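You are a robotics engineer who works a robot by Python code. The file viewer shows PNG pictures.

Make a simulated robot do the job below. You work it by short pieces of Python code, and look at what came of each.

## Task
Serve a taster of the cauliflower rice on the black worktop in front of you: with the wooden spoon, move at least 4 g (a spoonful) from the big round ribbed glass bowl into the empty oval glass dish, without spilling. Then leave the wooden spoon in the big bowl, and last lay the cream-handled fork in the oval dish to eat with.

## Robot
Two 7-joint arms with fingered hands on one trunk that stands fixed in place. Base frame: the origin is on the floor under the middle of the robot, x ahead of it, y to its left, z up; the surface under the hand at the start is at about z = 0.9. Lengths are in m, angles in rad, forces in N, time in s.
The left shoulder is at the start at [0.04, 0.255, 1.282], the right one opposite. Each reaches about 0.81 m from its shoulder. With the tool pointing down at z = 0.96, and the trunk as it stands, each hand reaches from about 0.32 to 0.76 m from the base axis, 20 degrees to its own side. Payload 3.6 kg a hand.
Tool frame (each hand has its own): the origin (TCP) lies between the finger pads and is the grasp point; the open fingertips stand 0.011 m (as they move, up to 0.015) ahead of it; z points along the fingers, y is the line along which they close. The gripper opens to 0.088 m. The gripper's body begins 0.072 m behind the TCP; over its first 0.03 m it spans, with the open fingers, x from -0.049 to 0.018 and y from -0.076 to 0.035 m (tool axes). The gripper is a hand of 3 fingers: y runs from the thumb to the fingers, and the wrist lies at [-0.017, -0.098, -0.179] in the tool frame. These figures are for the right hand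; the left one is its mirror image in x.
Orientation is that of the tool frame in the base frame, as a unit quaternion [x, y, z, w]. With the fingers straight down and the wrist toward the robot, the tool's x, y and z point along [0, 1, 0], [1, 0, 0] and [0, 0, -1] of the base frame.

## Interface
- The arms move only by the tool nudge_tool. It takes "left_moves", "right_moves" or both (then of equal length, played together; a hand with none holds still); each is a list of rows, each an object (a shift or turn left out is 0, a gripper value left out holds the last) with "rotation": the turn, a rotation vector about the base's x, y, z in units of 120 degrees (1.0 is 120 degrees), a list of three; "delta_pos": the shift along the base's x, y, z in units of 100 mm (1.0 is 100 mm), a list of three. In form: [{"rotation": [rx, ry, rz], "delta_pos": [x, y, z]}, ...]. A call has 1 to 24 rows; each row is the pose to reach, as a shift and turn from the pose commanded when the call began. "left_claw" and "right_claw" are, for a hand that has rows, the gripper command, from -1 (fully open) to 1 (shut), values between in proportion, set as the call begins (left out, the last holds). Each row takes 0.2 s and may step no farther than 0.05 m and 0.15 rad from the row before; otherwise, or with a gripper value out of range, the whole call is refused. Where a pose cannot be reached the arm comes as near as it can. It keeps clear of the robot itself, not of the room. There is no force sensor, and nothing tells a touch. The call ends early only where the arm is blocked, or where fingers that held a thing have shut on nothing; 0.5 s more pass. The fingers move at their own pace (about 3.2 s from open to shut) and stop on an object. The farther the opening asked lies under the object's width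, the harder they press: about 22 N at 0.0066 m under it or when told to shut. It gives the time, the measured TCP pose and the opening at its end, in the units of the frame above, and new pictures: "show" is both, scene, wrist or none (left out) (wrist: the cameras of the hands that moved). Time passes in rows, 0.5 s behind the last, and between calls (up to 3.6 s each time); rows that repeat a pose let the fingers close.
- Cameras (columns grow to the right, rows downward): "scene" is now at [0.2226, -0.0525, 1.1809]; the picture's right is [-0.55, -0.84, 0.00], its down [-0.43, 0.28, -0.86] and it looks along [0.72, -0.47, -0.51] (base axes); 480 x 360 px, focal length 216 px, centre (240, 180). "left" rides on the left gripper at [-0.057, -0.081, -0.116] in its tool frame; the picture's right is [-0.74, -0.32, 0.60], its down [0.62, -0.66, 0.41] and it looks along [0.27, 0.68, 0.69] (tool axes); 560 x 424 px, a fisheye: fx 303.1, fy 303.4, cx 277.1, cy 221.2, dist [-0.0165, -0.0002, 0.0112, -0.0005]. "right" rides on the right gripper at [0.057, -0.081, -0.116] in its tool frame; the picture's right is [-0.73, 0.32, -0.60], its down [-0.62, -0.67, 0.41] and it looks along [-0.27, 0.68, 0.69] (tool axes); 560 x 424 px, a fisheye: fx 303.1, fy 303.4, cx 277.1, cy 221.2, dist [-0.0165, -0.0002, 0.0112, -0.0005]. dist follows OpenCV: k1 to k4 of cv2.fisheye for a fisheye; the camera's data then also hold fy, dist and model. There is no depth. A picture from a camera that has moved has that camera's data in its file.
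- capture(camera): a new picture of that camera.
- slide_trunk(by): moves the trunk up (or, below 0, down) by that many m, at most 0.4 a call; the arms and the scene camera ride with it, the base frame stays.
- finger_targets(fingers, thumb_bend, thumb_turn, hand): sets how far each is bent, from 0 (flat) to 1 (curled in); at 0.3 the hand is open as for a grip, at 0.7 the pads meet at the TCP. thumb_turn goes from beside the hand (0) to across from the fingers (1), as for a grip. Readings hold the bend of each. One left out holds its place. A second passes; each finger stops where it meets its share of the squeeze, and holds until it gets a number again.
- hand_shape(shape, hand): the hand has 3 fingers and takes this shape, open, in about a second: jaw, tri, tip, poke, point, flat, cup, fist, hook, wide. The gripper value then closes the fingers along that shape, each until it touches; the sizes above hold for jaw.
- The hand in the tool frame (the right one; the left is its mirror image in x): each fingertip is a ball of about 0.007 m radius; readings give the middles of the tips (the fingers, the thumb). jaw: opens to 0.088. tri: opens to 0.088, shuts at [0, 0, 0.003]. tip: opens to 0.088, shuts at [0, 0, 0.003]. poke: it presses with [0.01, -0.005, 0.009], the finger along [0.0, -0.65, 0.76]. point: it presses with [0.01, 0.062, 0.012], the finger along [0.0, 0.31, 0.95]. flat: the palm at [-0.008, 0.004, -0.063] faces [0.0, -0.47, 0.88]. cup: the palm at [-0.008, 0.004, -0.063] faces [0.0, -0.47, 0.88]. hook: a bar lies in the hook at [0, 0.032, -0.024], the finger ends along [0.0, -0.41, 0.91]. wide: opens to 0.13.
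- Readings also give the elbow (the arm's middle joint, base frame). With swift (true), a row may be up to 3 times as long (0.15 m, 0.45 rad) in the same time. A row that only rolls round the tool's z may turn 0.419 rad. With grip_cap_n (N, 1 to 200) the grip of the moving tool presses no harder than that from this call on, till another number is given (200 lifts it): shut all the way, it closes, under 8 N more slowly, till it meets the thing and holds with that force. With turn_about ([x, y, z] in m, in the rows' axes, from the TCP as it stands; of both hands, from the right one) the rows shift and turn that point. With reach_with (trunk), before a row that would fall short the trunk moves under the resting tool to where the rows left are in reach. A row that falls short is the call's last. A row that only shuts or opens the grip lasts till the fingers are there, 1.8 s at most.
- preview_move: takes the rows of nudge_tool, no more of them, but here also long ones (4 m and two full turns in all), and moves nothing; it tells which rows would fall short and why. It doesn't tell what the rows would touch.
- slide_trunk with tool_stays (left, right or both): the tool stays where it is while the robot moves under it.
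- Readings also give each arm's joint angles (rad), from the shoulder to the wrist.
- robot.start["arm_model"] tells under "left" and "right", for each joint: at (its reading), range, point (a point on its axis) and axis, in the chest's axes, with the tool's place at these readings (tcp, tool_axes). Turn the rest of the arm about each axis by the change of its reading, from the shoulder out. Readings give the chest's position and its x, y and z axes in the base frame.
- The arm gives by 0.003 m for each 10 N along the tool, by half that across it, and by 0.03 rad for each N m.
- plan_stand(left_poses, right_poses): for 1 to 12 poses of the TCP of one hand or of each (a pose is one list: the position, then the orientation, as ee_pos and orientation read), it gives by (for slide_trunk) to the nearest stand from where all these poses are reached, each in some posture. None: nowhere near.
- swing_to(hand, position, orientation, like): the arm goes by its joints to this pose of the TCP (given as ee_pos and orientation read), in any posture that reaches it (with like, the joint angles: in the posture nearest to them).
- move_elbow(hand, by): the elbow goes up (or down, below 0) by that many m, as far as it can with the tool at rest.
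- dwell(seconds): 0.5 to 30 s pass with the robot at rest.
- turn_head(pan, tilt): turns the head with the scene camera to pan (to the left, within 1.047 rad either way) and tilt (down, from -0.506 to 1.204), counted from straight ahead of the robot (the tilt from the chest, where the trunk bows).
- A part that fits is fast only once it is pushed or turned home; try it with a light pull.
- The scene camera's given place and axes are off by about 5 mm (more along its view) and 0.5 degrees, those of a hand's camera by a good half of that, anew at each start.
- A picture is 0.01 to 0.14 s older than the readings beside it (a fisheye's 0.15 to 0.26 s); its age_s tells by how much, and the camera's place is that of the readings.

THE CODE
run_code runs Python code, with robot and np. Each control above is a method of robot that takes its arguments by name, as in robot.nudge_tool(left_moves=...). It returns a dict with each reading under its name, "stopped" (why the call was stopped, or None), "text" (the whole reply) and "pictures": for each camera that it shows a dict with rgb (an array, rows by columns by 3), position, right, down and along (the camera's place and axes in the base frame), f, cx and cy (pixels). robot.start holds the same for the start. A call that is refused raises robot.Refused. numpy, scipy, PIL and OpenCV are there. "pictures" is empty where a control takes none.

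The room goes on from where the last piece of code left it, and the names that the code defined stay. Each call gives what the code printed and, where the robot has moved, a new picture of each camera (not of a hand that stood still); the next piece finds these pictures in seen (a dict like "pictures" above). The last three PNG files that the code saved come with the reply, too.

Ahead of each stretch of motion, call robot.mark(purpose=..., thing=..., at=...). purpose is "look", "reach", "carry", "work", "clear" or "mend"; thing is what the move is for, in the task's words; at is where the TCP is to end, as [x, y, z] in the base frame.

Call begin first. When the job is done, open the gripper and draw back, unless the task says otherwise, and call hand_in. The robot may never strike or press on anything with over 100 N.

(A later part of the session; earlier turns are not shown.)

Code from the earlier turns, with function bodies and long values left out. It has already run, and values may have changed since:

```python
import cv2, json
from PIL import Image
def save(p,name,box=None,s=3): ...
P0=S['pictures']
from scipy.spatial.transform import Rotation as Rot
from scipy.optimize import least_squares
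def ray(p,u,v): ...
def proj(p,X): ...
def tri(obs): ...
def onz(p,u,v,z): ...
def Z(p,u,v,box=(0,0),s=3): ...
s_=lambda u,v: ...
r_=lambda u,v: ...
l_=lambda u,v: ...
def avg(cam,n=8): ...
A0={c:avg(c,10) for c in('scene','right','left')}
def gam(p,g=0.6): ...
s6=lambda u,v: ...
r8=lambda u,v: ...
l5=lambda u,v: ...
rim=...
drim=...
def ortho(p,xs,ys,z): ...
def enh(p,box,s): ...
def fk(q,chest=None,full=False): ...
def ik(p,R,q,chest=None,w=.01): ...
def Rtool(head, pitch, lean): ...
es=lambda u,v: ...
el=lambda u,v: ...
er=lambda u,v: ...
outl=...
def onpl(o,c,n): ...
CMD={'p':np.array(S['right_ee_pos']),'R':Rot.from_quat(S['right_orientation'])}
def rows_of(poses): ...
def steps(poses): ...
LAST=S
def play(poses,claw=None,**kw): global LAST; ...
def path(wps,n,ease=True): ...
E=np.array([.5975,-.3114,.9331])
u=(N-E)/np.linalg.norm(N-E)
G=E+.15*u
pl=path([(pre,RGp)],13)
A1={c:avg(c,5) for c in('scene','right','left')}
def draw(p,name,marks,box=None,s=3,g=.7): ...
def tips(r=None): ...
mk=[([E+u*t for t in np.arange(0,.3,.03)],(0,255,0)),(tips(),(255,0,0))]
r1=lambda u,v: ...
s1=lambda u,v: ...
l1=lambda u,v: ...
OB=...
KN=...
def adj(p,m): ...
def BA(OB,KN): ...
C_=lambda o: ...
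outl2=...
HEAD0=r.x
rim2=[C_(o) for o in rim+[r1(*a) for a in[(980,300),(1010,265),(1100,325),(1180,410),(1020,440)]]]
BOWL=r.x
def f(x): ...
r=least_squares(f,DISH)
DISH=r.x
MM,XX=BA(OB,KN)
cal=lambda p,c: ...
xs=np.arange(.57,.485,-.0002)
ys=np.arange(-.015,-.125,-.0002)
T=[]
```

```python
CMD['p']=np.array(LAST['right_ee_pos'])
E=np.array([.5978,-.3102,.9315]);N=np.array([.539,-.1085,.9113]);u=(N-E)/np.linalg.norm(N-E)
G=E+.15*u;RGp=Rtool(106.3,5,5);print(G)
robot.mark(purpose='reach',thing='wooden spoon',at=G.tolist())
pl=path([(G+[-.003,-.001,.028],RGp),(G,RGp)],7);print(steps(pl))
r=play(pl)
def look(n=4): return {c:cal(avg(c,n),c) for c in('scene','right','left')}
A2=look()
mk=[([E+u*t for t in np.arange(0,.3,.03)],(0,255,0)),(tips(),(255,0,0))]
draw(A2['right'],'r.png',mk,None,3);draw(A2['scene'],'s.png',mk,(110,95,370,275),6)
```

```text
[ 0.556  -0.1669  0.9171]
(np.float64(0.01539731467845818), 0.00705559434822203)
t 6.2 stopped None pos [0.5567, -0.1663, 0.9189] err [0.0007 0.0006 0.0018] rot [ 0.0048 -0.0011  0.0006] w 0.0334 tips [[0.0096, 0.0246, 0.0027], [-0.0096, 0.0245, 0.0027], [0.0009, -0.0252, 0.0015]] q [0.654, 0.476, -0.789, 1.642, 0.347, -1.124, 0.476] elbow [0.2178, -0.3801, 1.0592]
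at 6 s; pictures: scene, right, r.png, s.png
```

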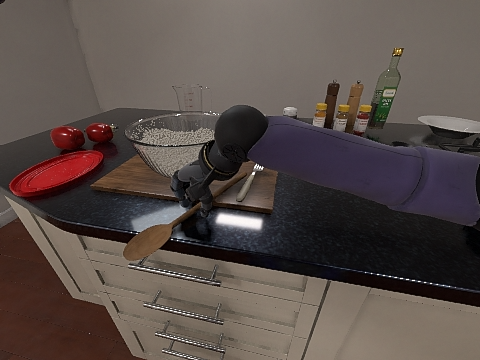

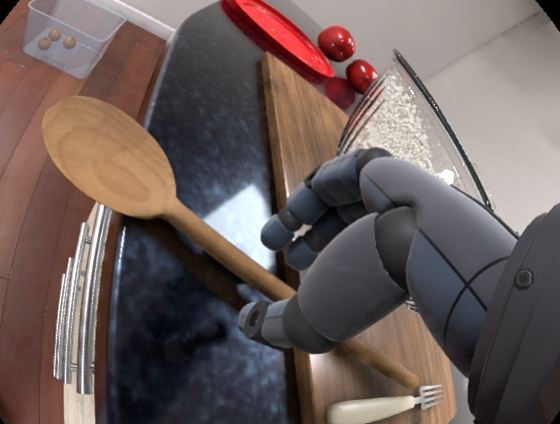

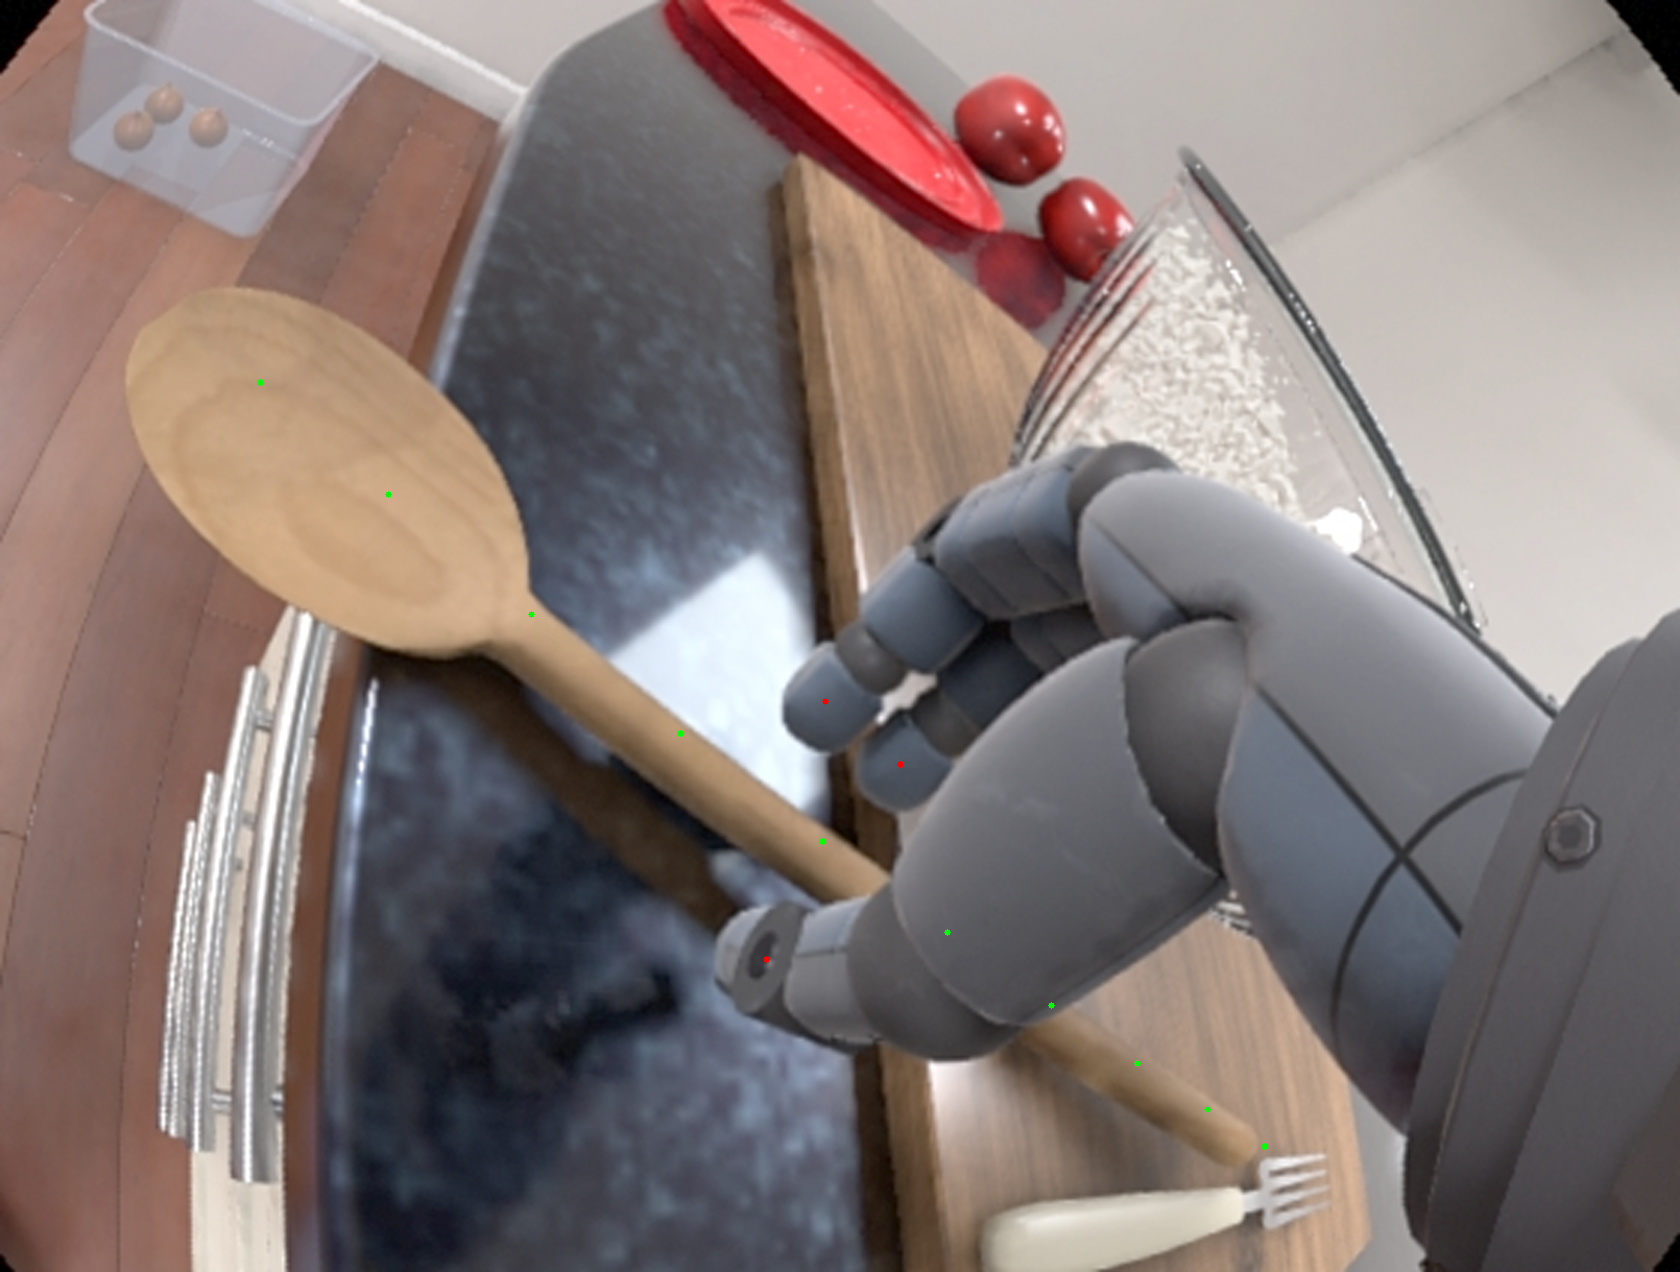

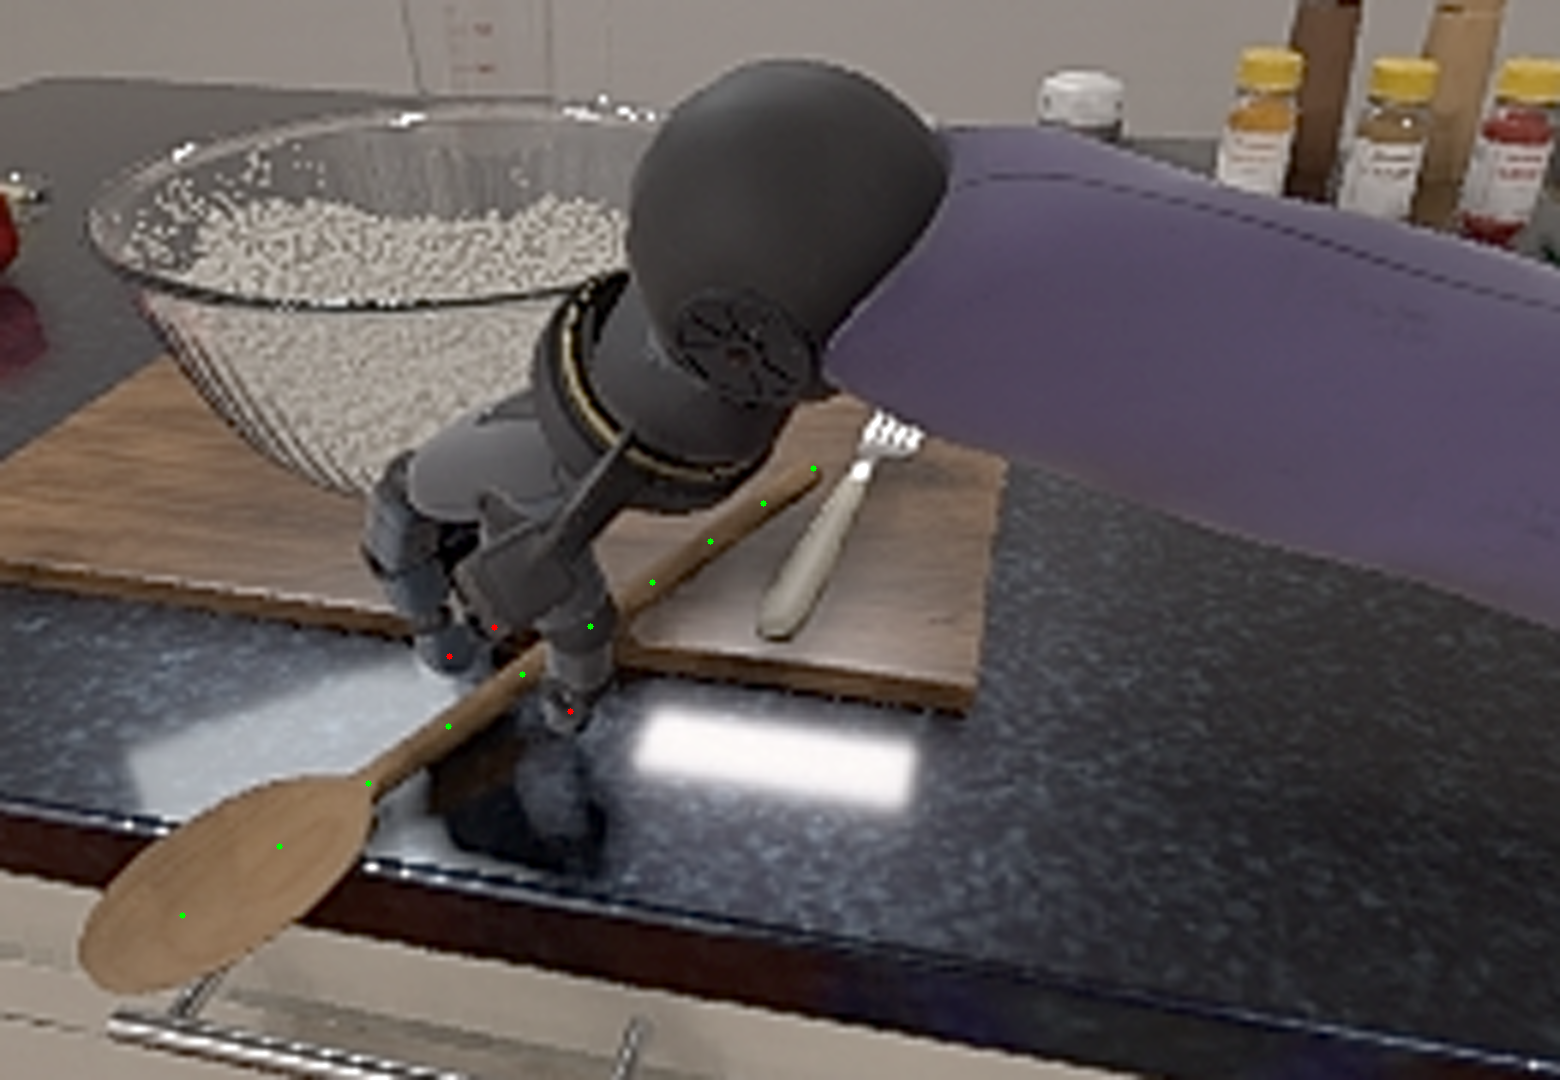

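```python
G2=G+[-.0015,0,-.0012]
r=play([(G2,RGp)]*6,claw=1)
A3=look()
mk=[([E+u*t for t in np.arange(0,.3,.03)],(0,255,0)),(tips(),(255,0,0))]
draw(A3['right'],'r.png',mk,None,3)
```

```text
t 7.9 stopped None pos [0.5549, -0.166, 0.916] err [0.0004 0.0009 0.0001] rot [ 0.0048 -0.0011  0.0006] w 0.0073 tips [[0.01, 0.0079, 0.0027], [-0.0103, 0.0089, 0.0029], [-0.0002, -0.0129, 0.0015]] q [0.649, 0.476, -0.791, 1.648, 0.342, -1.124, 0.48] elbow [0.2182, -0.3778, 1.0586]
at 8 s; pictures: scene, right, r.png
```

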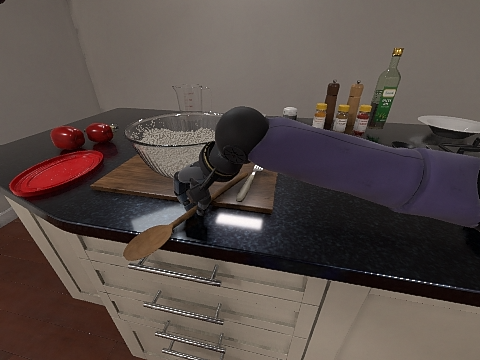

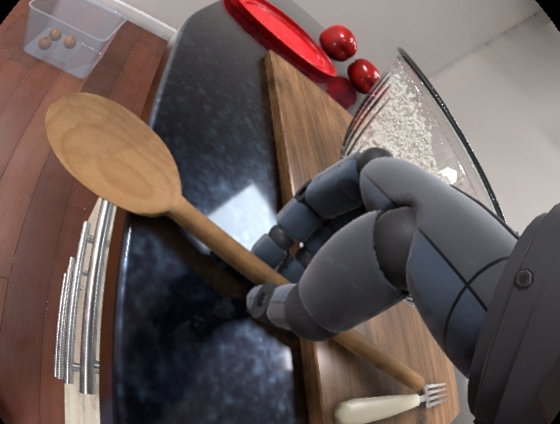

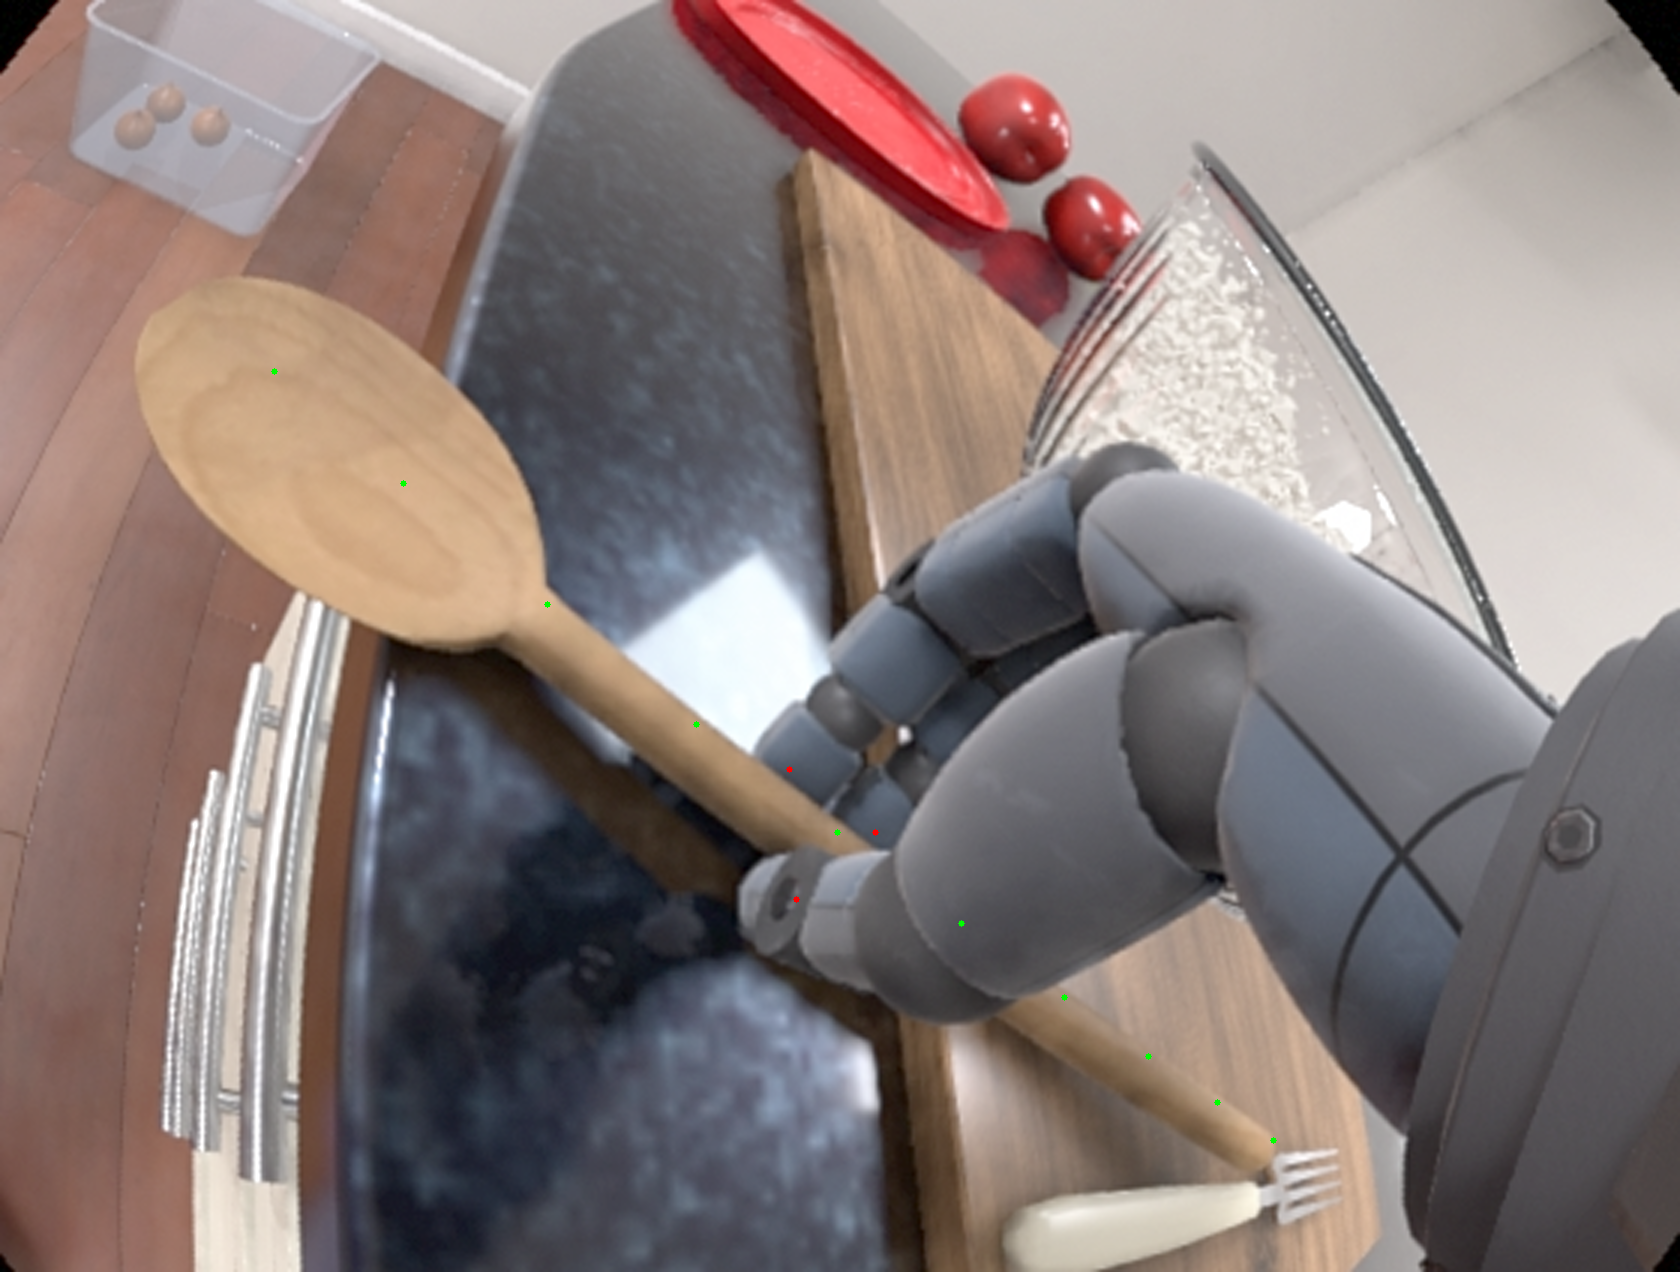

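```python
def cur(r=None):
    r=r or LAST
    return np.array(r['right_ee_pos']),Rot.from_quat(r['right_orientation']).as_matrix()
p,R=cur()
r3=lambda u,v:Z(A3['right'],u,v,(0,0),3)
o3=[r3(*a) for a in[(135,365),(148,320),(200,285),(250,278),(330,300),(420,360),(490,440),(535,520),(460,648),(400,640),(320,600),(230,530),(165,445)]]
outl2=[C_(o) for o in outl+[r1(*a) for a in[(184,520),(192,487),(225,461),(270,457),(330,480),(390,525),(440,585),(458,640),(400,711),(340,700),(270,660),(215,598)]]]+o3
def f(x):
    R=Rot.from_euler('ZYX',x[3:6],degrees=True).as_matrix();o=[]
    for q in outl2:
        d=R.T@(onpl(q,x[:3],R[:,2])-x[:3]);o.append((np.hypot(d[0]/x[6],d[1]/x[7])-1)*.03)
    return o
r=least_squares(f,HEAD0);print(r.x);HEAD0=r.x
HT=R.T@(HEAD0[:3]-p);ET=R.T@(E-p);HR=R.T@Rot.from_euler('ZYX',HEAD0[3:6],degrees=True).as_matrix()
print(HT,ET,HR)
th=np.linspace(0,2*np.pi,24,endpoint=False)
HEADPTS=HT+np.c_[.042*np.cos(th),.0245*np.sin(th),0*th]@HR.T
HANDLE=np.array([ET+(HT-HR[:,0]*.042-ET)*t for t in np.linspace(0,1,44)])
HAND=np.array([[x,y,z] for x in(-.022,.022) for y,z in[(0,.011),(.018,.005),(-.024,.005),(.04,-.015),(.058,-.04),(.04,-.09),(-.04,-.03)]]+[[-.049,y,-.075] for y in(-.07,-.02,.035)]+[[.075,-.08,-.1],[.075,-.1,-.13]])
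def rimd(X): return np.hypot(np.linalg.norm(X[:,:2]-BOWL[:2],axis=1)-BOWL[3],X[:,2]-1.028).min()-.004
def report(pl,every=1):
    q=np.array(LAST['right_joint angles'])
    for i,(p,R) in enumerate(pl):
        q,e1,e2=ik(np.array(p),R,q,LAST)
        if i%every==0 or i==len(pl)-1: print(i,np.array(p),'head',p+R@HT,'low %.3f'%(p+HEADPTS@R.T)[:,2].min(),'rim: head %.3f handle %.3f hand %.3f'%(rimd(p+HEADPTS@R.T),rimd(p+HANDLE@R.T)-.006,rimd(p+HAND@R.T)),'q4 %.2f q6 %.2f e %.3f'%(q[3],q[5],e1))
    print(steps(pl));print(robot.preview_move(right_moves=rows_of(pl))['text'])
def hp(c,head,pitch,lean=2):
    R=Rtool(head,pitch,lean);return np.array(c)-R@HT,R
HD=72;h=np.array([np.cos(np.radians(HD)),np.sin(np.radians(HD)),0]);BC=np.array([.715,-.222,0])
pl=path([((.54,-.172,.96),RGp),((.53,-.2,1.055),Rtool(104,5,4)),((.59,-.28,1.09),Rtool(90,11,3)),hp(BC-.045*h+[0,0,1.065],HD,24)],19);report(pl,2)
```

```text
[  0.5276  -0.0681   0.907  106.9391   2.0998  -1.3623   0.0421   0.0255]
[0.102  0.0012 0.0006] [-0.1512  0.0009 -0.0029] [[ 0.9989 -0.0096 -0.0465]
 [-0.0066 -0.9978  0.0653]
 [-0.0471 -0.065  -0.9968]]
0 [ 0.5513 -0.1674  0.924 ] head [ 0.524  -0.0696  0.9146] low 0.913 rim: head 0.138 handle 0.082 hand 0.018 q4 1.67 q6 -1.14 e 0.000
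2 [ 0.5423 -0.1704  0.9497] head [ 0.515  -0.0726  0.9403] low 0.938 rim: head 0.124 handle 0.062 hand 0.013 q4 1.76 q6 -1.22 e 0.000
4 [ 0.5359 -0.1771  0.9882] head [ 0.5097 -0.0789  0.9788] low 0.977 rim: head 0.103 handle 0.038 hand 0.008 q4 1.85 q6 -1.33 e 0.000
6 [ 0.531  -0.1899  1.0357] head [ 0.5066 -0.0913  1.0263] low 1.025 rim: head 0.089 handle 0.041 hand 0.033 q4 1.92 q6 -1.46 e 0.000
8 [ 0.5345 -0.2123  1.0651] head [ 0.5164 -0.1126  1.0535] low 1.051 rim: head 0.077 handle 0.058 hand 0.049 q4 1.94 q6 -1.56 e 0.000
10 [ 0.566  -0.2532  1.0821] head [ 0.5595 -0.1528  1.0654] low 1.061 rim: head 0.042 handle 0.045 hand 0.045 q4 1.81 q6 -1.59 e 0.000
12 [ 0.5996 -0.2902  1.093 ] head [ 0.6049 -0.191   1.0701] low 1.063 rim: head 0.031 handle 0.040 hand 0.046 q4 1.63 q6 -1.60 e 0.000
14 [ 0.6292 -0.3187  1.1008] head [ 0.6458 -0.2231  1.0693] low 1.058 rim: head 0.042 handle 0.054 hand 0.053 q4 1.43 q6 -1.61 e 0.000
16 [ 0.6545 -0.34    1.1052] head [ 0.6795 -0.2487  1.0672] low 1.054 rim: head 0.064 handle 0.058 hand 0.056 q4 1.22 q6 -1.59 e 0.000
18 [ 0.6712 -0.3528  1.107 ] head [ 0.7011 -0.2648  1.065 ] low 1.050 rim: head 0.066 handle 0.058 hand 0.057 q4 1.05 q6 -1.55 e 0.000
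(np.float64(0.029160026655638206), 0.07795337368721818)
every row is in reach
right fingertips at the last pose, as now bent (base frame): [[0.681, -0.348, 1.102], [0.676, -0.365, 1.11], [0.658, -0.35, 1.106]]
at 8 s; pictures: scene
```

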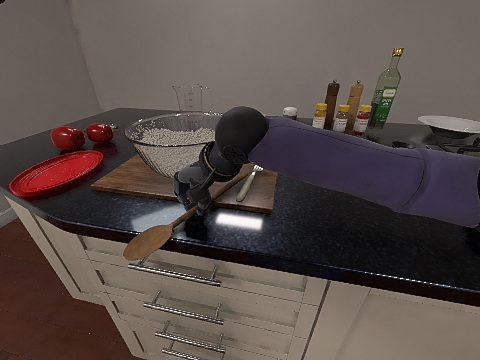

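```python
pl=path([((.53,-.174,.96),RGp),((.518,-.2,1.05),Rtool(104,5,4)),((.59,-.28,1.09),Rtool(90,11,3)),hp(BC-.045*h+[0,0,1.062],HD,26)],19)
print(min(rimd(p+HAND@R.T) for p,R in pl))
robot.mark(purpose='carry',thing='wooden spoon',at=pl[-1][0].tolist())
r=play(pl[:14])
B1=look()
if not r['stopped'] and r['right_width']>.004:
    r=play(pl[14:]);B2=look()
def smk():
    p,R=cur();tt=np.linspace(0,2*np.pi,40)
    return [(p+HEADPTS@R.T,(0,255,0)),(p+HANDLE[::6]@R.T,(0,255,0)),(np.c_[BOWL[0]+BOWL[3]*np.cos(tt),BOWL[1]+BOWL[3]*np.sin(tt),0*tt+BOWL[2]],(255,0,0))]
draw(B1['right'],'r0.png',[],None,2.5,1.3);draw(B2['right'],'r.png',smk(),None,2.5,1.3);draw(B2['left'],'l.png',smk(),(320,0,560,240),5)
```

```text
0.016185253458096377
t 11.2 stopped None pos [0.6141, -0.3045, 1.0972] err [-0.0001 -0.0015  0.0001] rot [ 0.0039 -0.0024  0.0033] w 0.0049 tips [[0.01, 0.0079, 0.0027], [-0.0103, 0.0089, 0.0029], [-0.0002, -0.0121, 0.0023]] q [1.058, 0.553, -0.696, 1.559, 0.4, -1.627, 0.476] elbow [0.2834, -0.406, 1.1538]
t 12.5 stopped None pos [0.6711, -0.3493, 1.1083] err [-0.0005  0.002   0.0011] rot [-0.0046 -0.001  -0.001 ] w 0.0049 tips [[0.01, 0.0079, 0.0027], [-0.0103, 0.0089, 0.0029], [-0.0002, -0.0121, 0.0023]] q [1.267, 0.393, -0.812, 1.066, 0.202, -1.581, 0.454] elbow [0.3286, -0.3534, 1.1979]
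at 12 s; pictures: scene, right, r0.png, r.png, l.png
```

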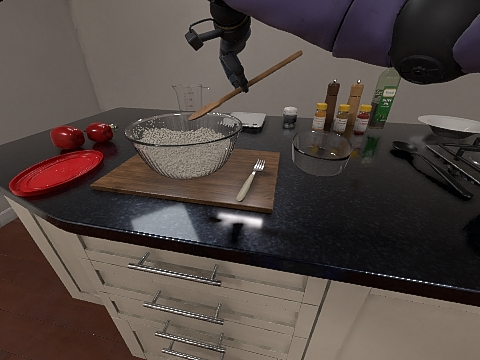

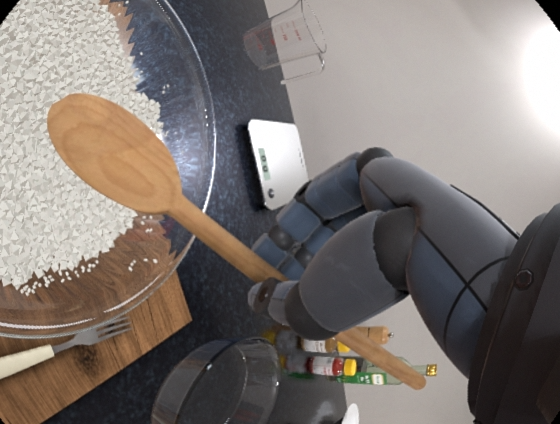

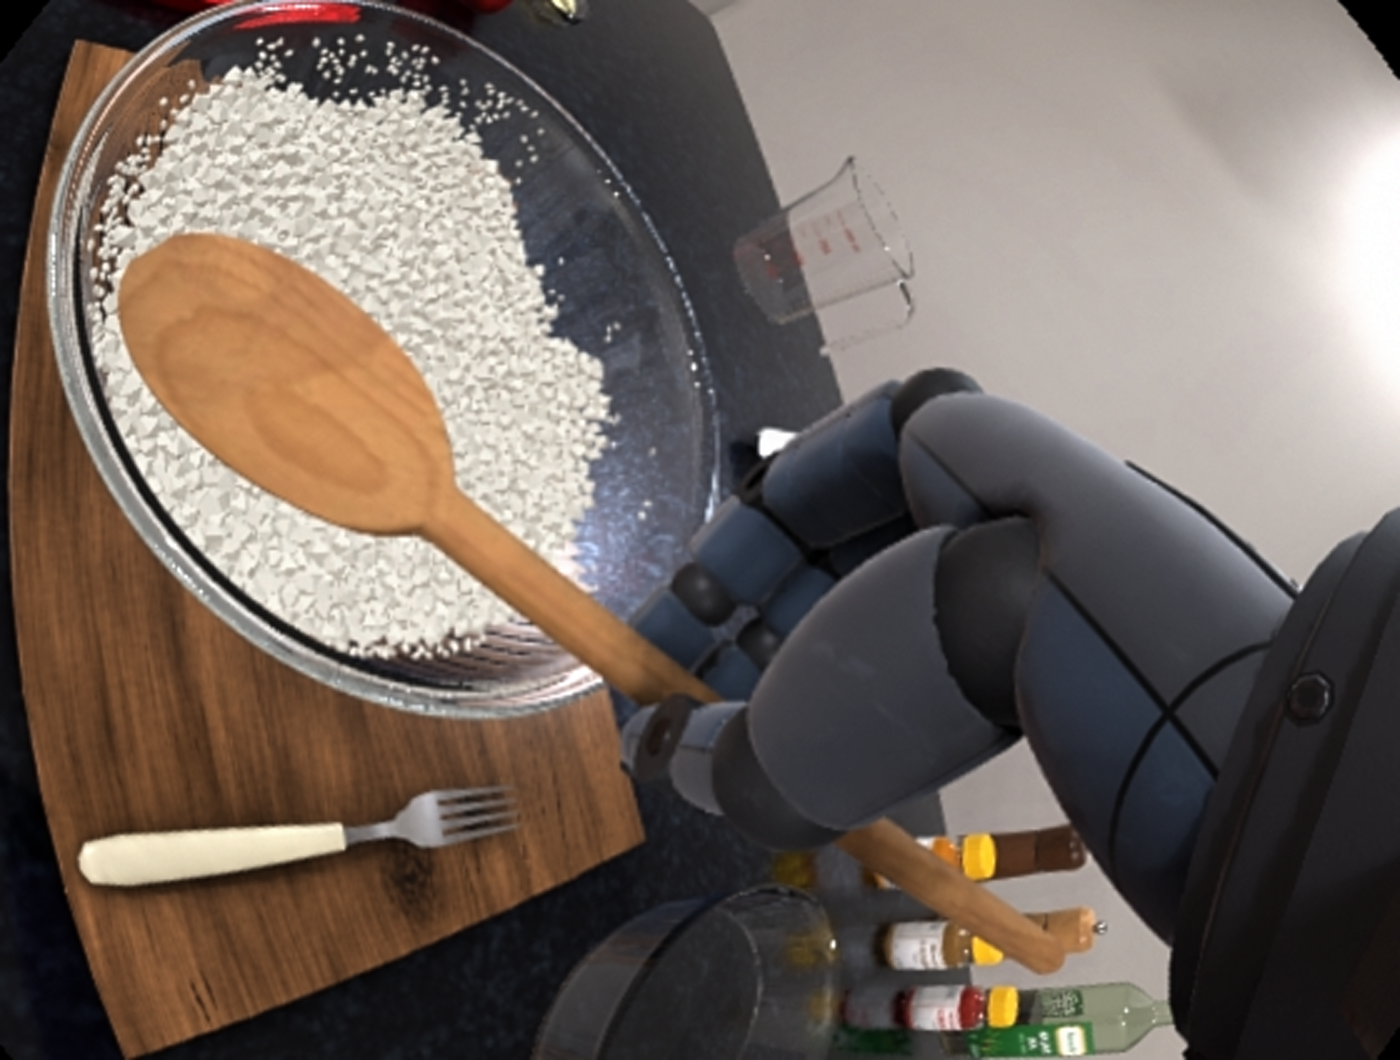

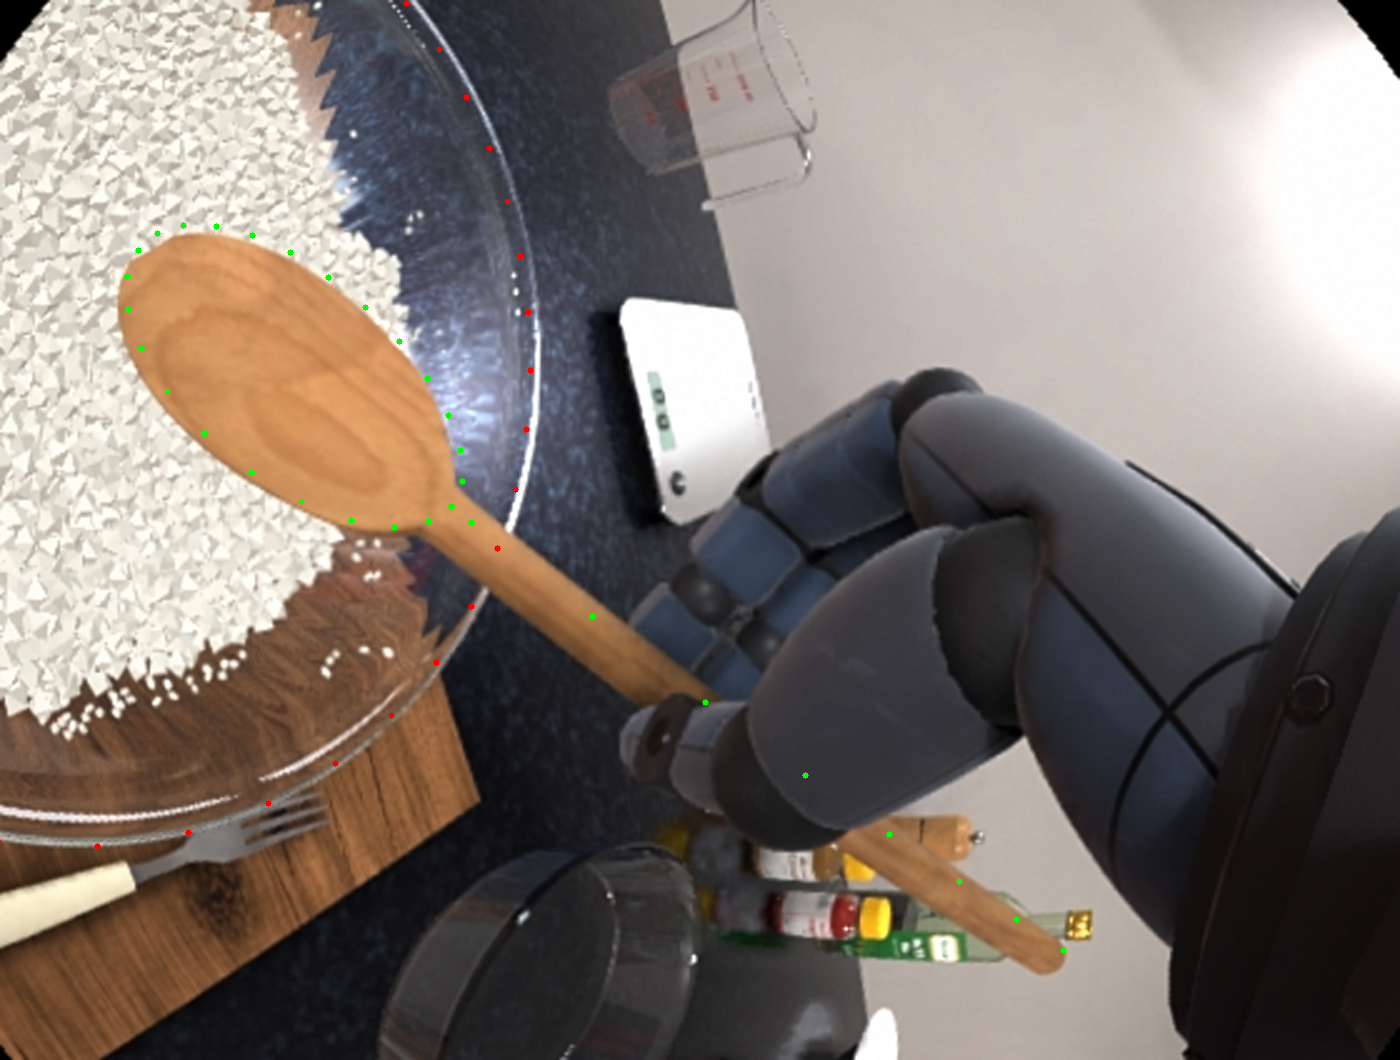

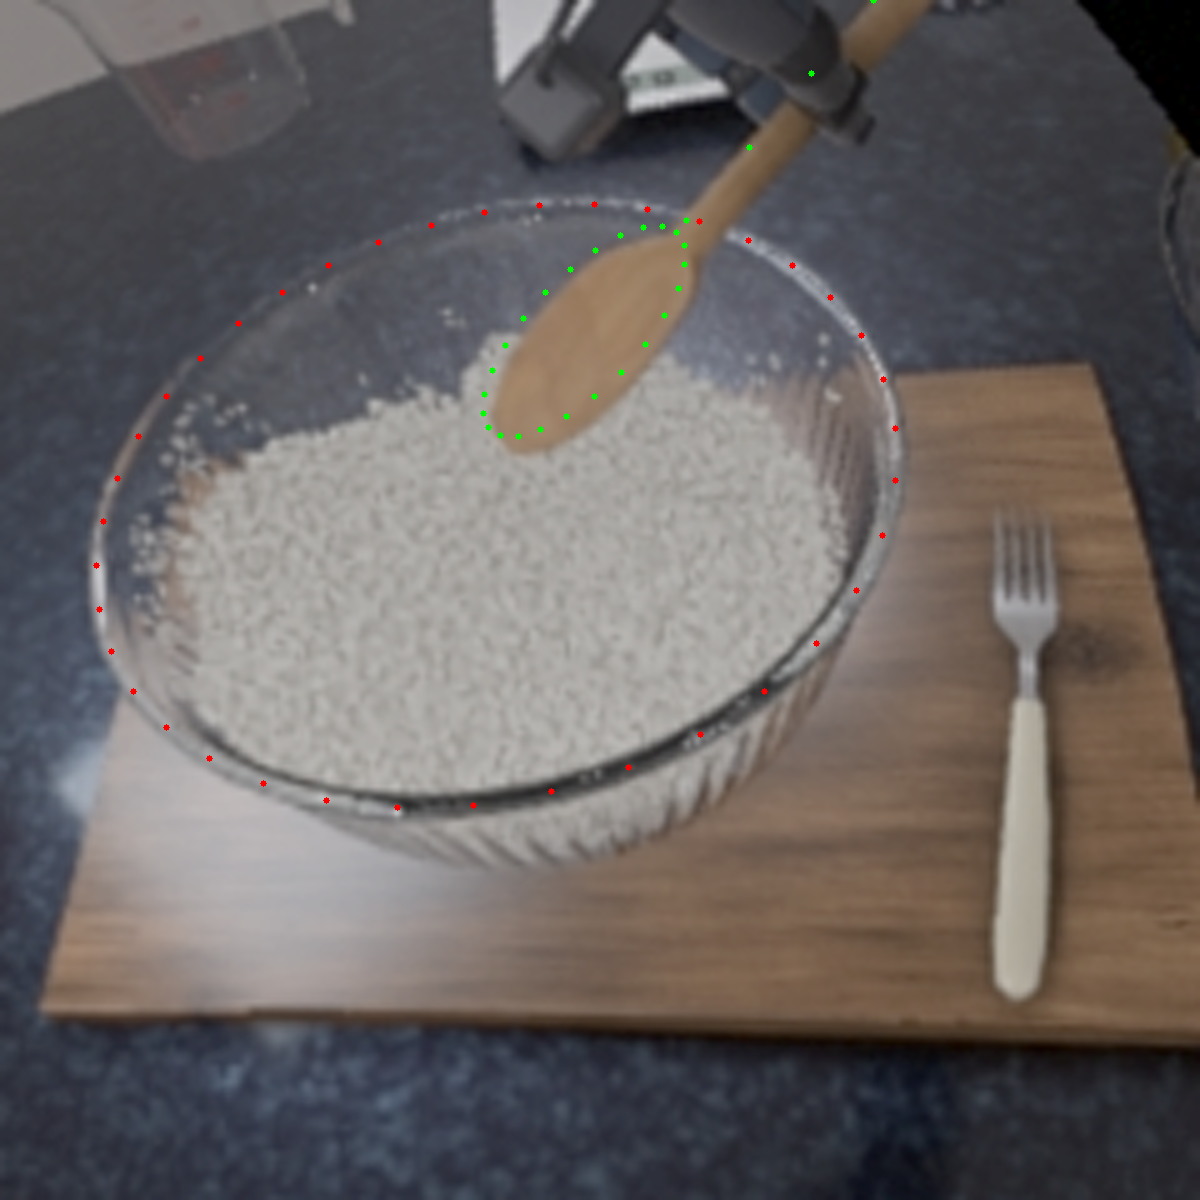

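```python
def stereo(pa,pb,xs,ys,zs,win=7):
    C=[]
    for z in zs:
        I=[]
        for p in(pa,pb):
            g=ortho(p,xs,ys,z).astype(np.float32).mean(2);g=cv2.GaussianBlur(g,(0,0),.8)-cv2.GaussianBlur(g,(0,0),4)
            g/=np.sqrt(cv2.GaussianBlur(g*g,(0,0),4))+1e-3;I.append(g)
        C.append(np.max([cv2.GaussianBlur(I[0]*np.roll(I[1],sh,(0,1)),(0,0),win) for sh in[(0,0),(1,0),(-1,0),(0,1),(0,-1)]],0))
    C=np.array(C);return zs[C.argmax(0)],C.max(0)
xs=BOWL[0]+np.arange(.12,-.12,-.001);ys=BOWL[1]+np.arange(.12,-.12,-.001)
H,Cc=stereo(B1['right'],B2['right'],xs,ys,np.arange(.95,1.03,.001))
print('     ',np.round(ys[20:-10:15],3))
for i in range(20,230,15): print(round(xs[i],3),' '.join('%6.3f'%a if c>.4 else '   -  ' for a,c in zip(H[i,20:-10:15],Cc[i,20:-10:15])))
draw(B2['scene'],'s.png',smk(),(170,40,310,140),10);draw(B1['scene'],'s0.png',[],(140,40,280,140),10);draw(B1['left'],'l.png',[],(370,30,510,150),8)
```

```text
[-0.126 -0.141 -0.156 -0.171 -0.186 -0.201 -0.216 -0.231 -0.246 -0.261 -0.276 -0.291 -0.306 -0.321]
0.829    -      -      -      -    0.981  0.981  0.978  0.976  0.973  0.964  0.966  0.971  0.975  1.023
0.814    -      -      -    0.977  0.977  0.979  0.981  0.976  0.975  0.968  0.976  0.978  0.980  0.977
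0.799    -      -      -    0.975  0.977  0.978  0.982  0.980  0.977    -      -    0.979  0.986  0.984
0.784    -      -      -    0.977  0.978  0.979  0.984    -      -      -      -      -      -      -  
0.769    -      -      -    0.982  0.983  0.983  0.988  0.990    -      -      -      -      -      -  
0.754    -      -      -    0.988  0.989  0.985  0.987  0.990    -      -      -      -      -      -  
0.739    -      -      -      -    0.987  0.986  0.981    -      -      -      -      -      -      -  
0.724    -      -      -      -      -      -      -      -      -      -      -      -      -      -  
0.709    -      -      -      -      -      -      -      -      -      -      -      -      -      -  
0.694    -      -      -      -      -      -      -      -      -      -      -      -      -      -  
0.679    -      -      -      -      -      -      -      -      -      -      -      -      -    0.967
0.664    -      -      -      -      -      -      -      -      -      -      -      -    0.971  0.970
0.649    -      -      -      -      -      -      -      -      -      -      -      -      -      -  
0.634    -      -      -      -      -      -      -      -      -      -      -      -      -      -
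at 12 s; pictures: s.png, s0.png, l.png
```

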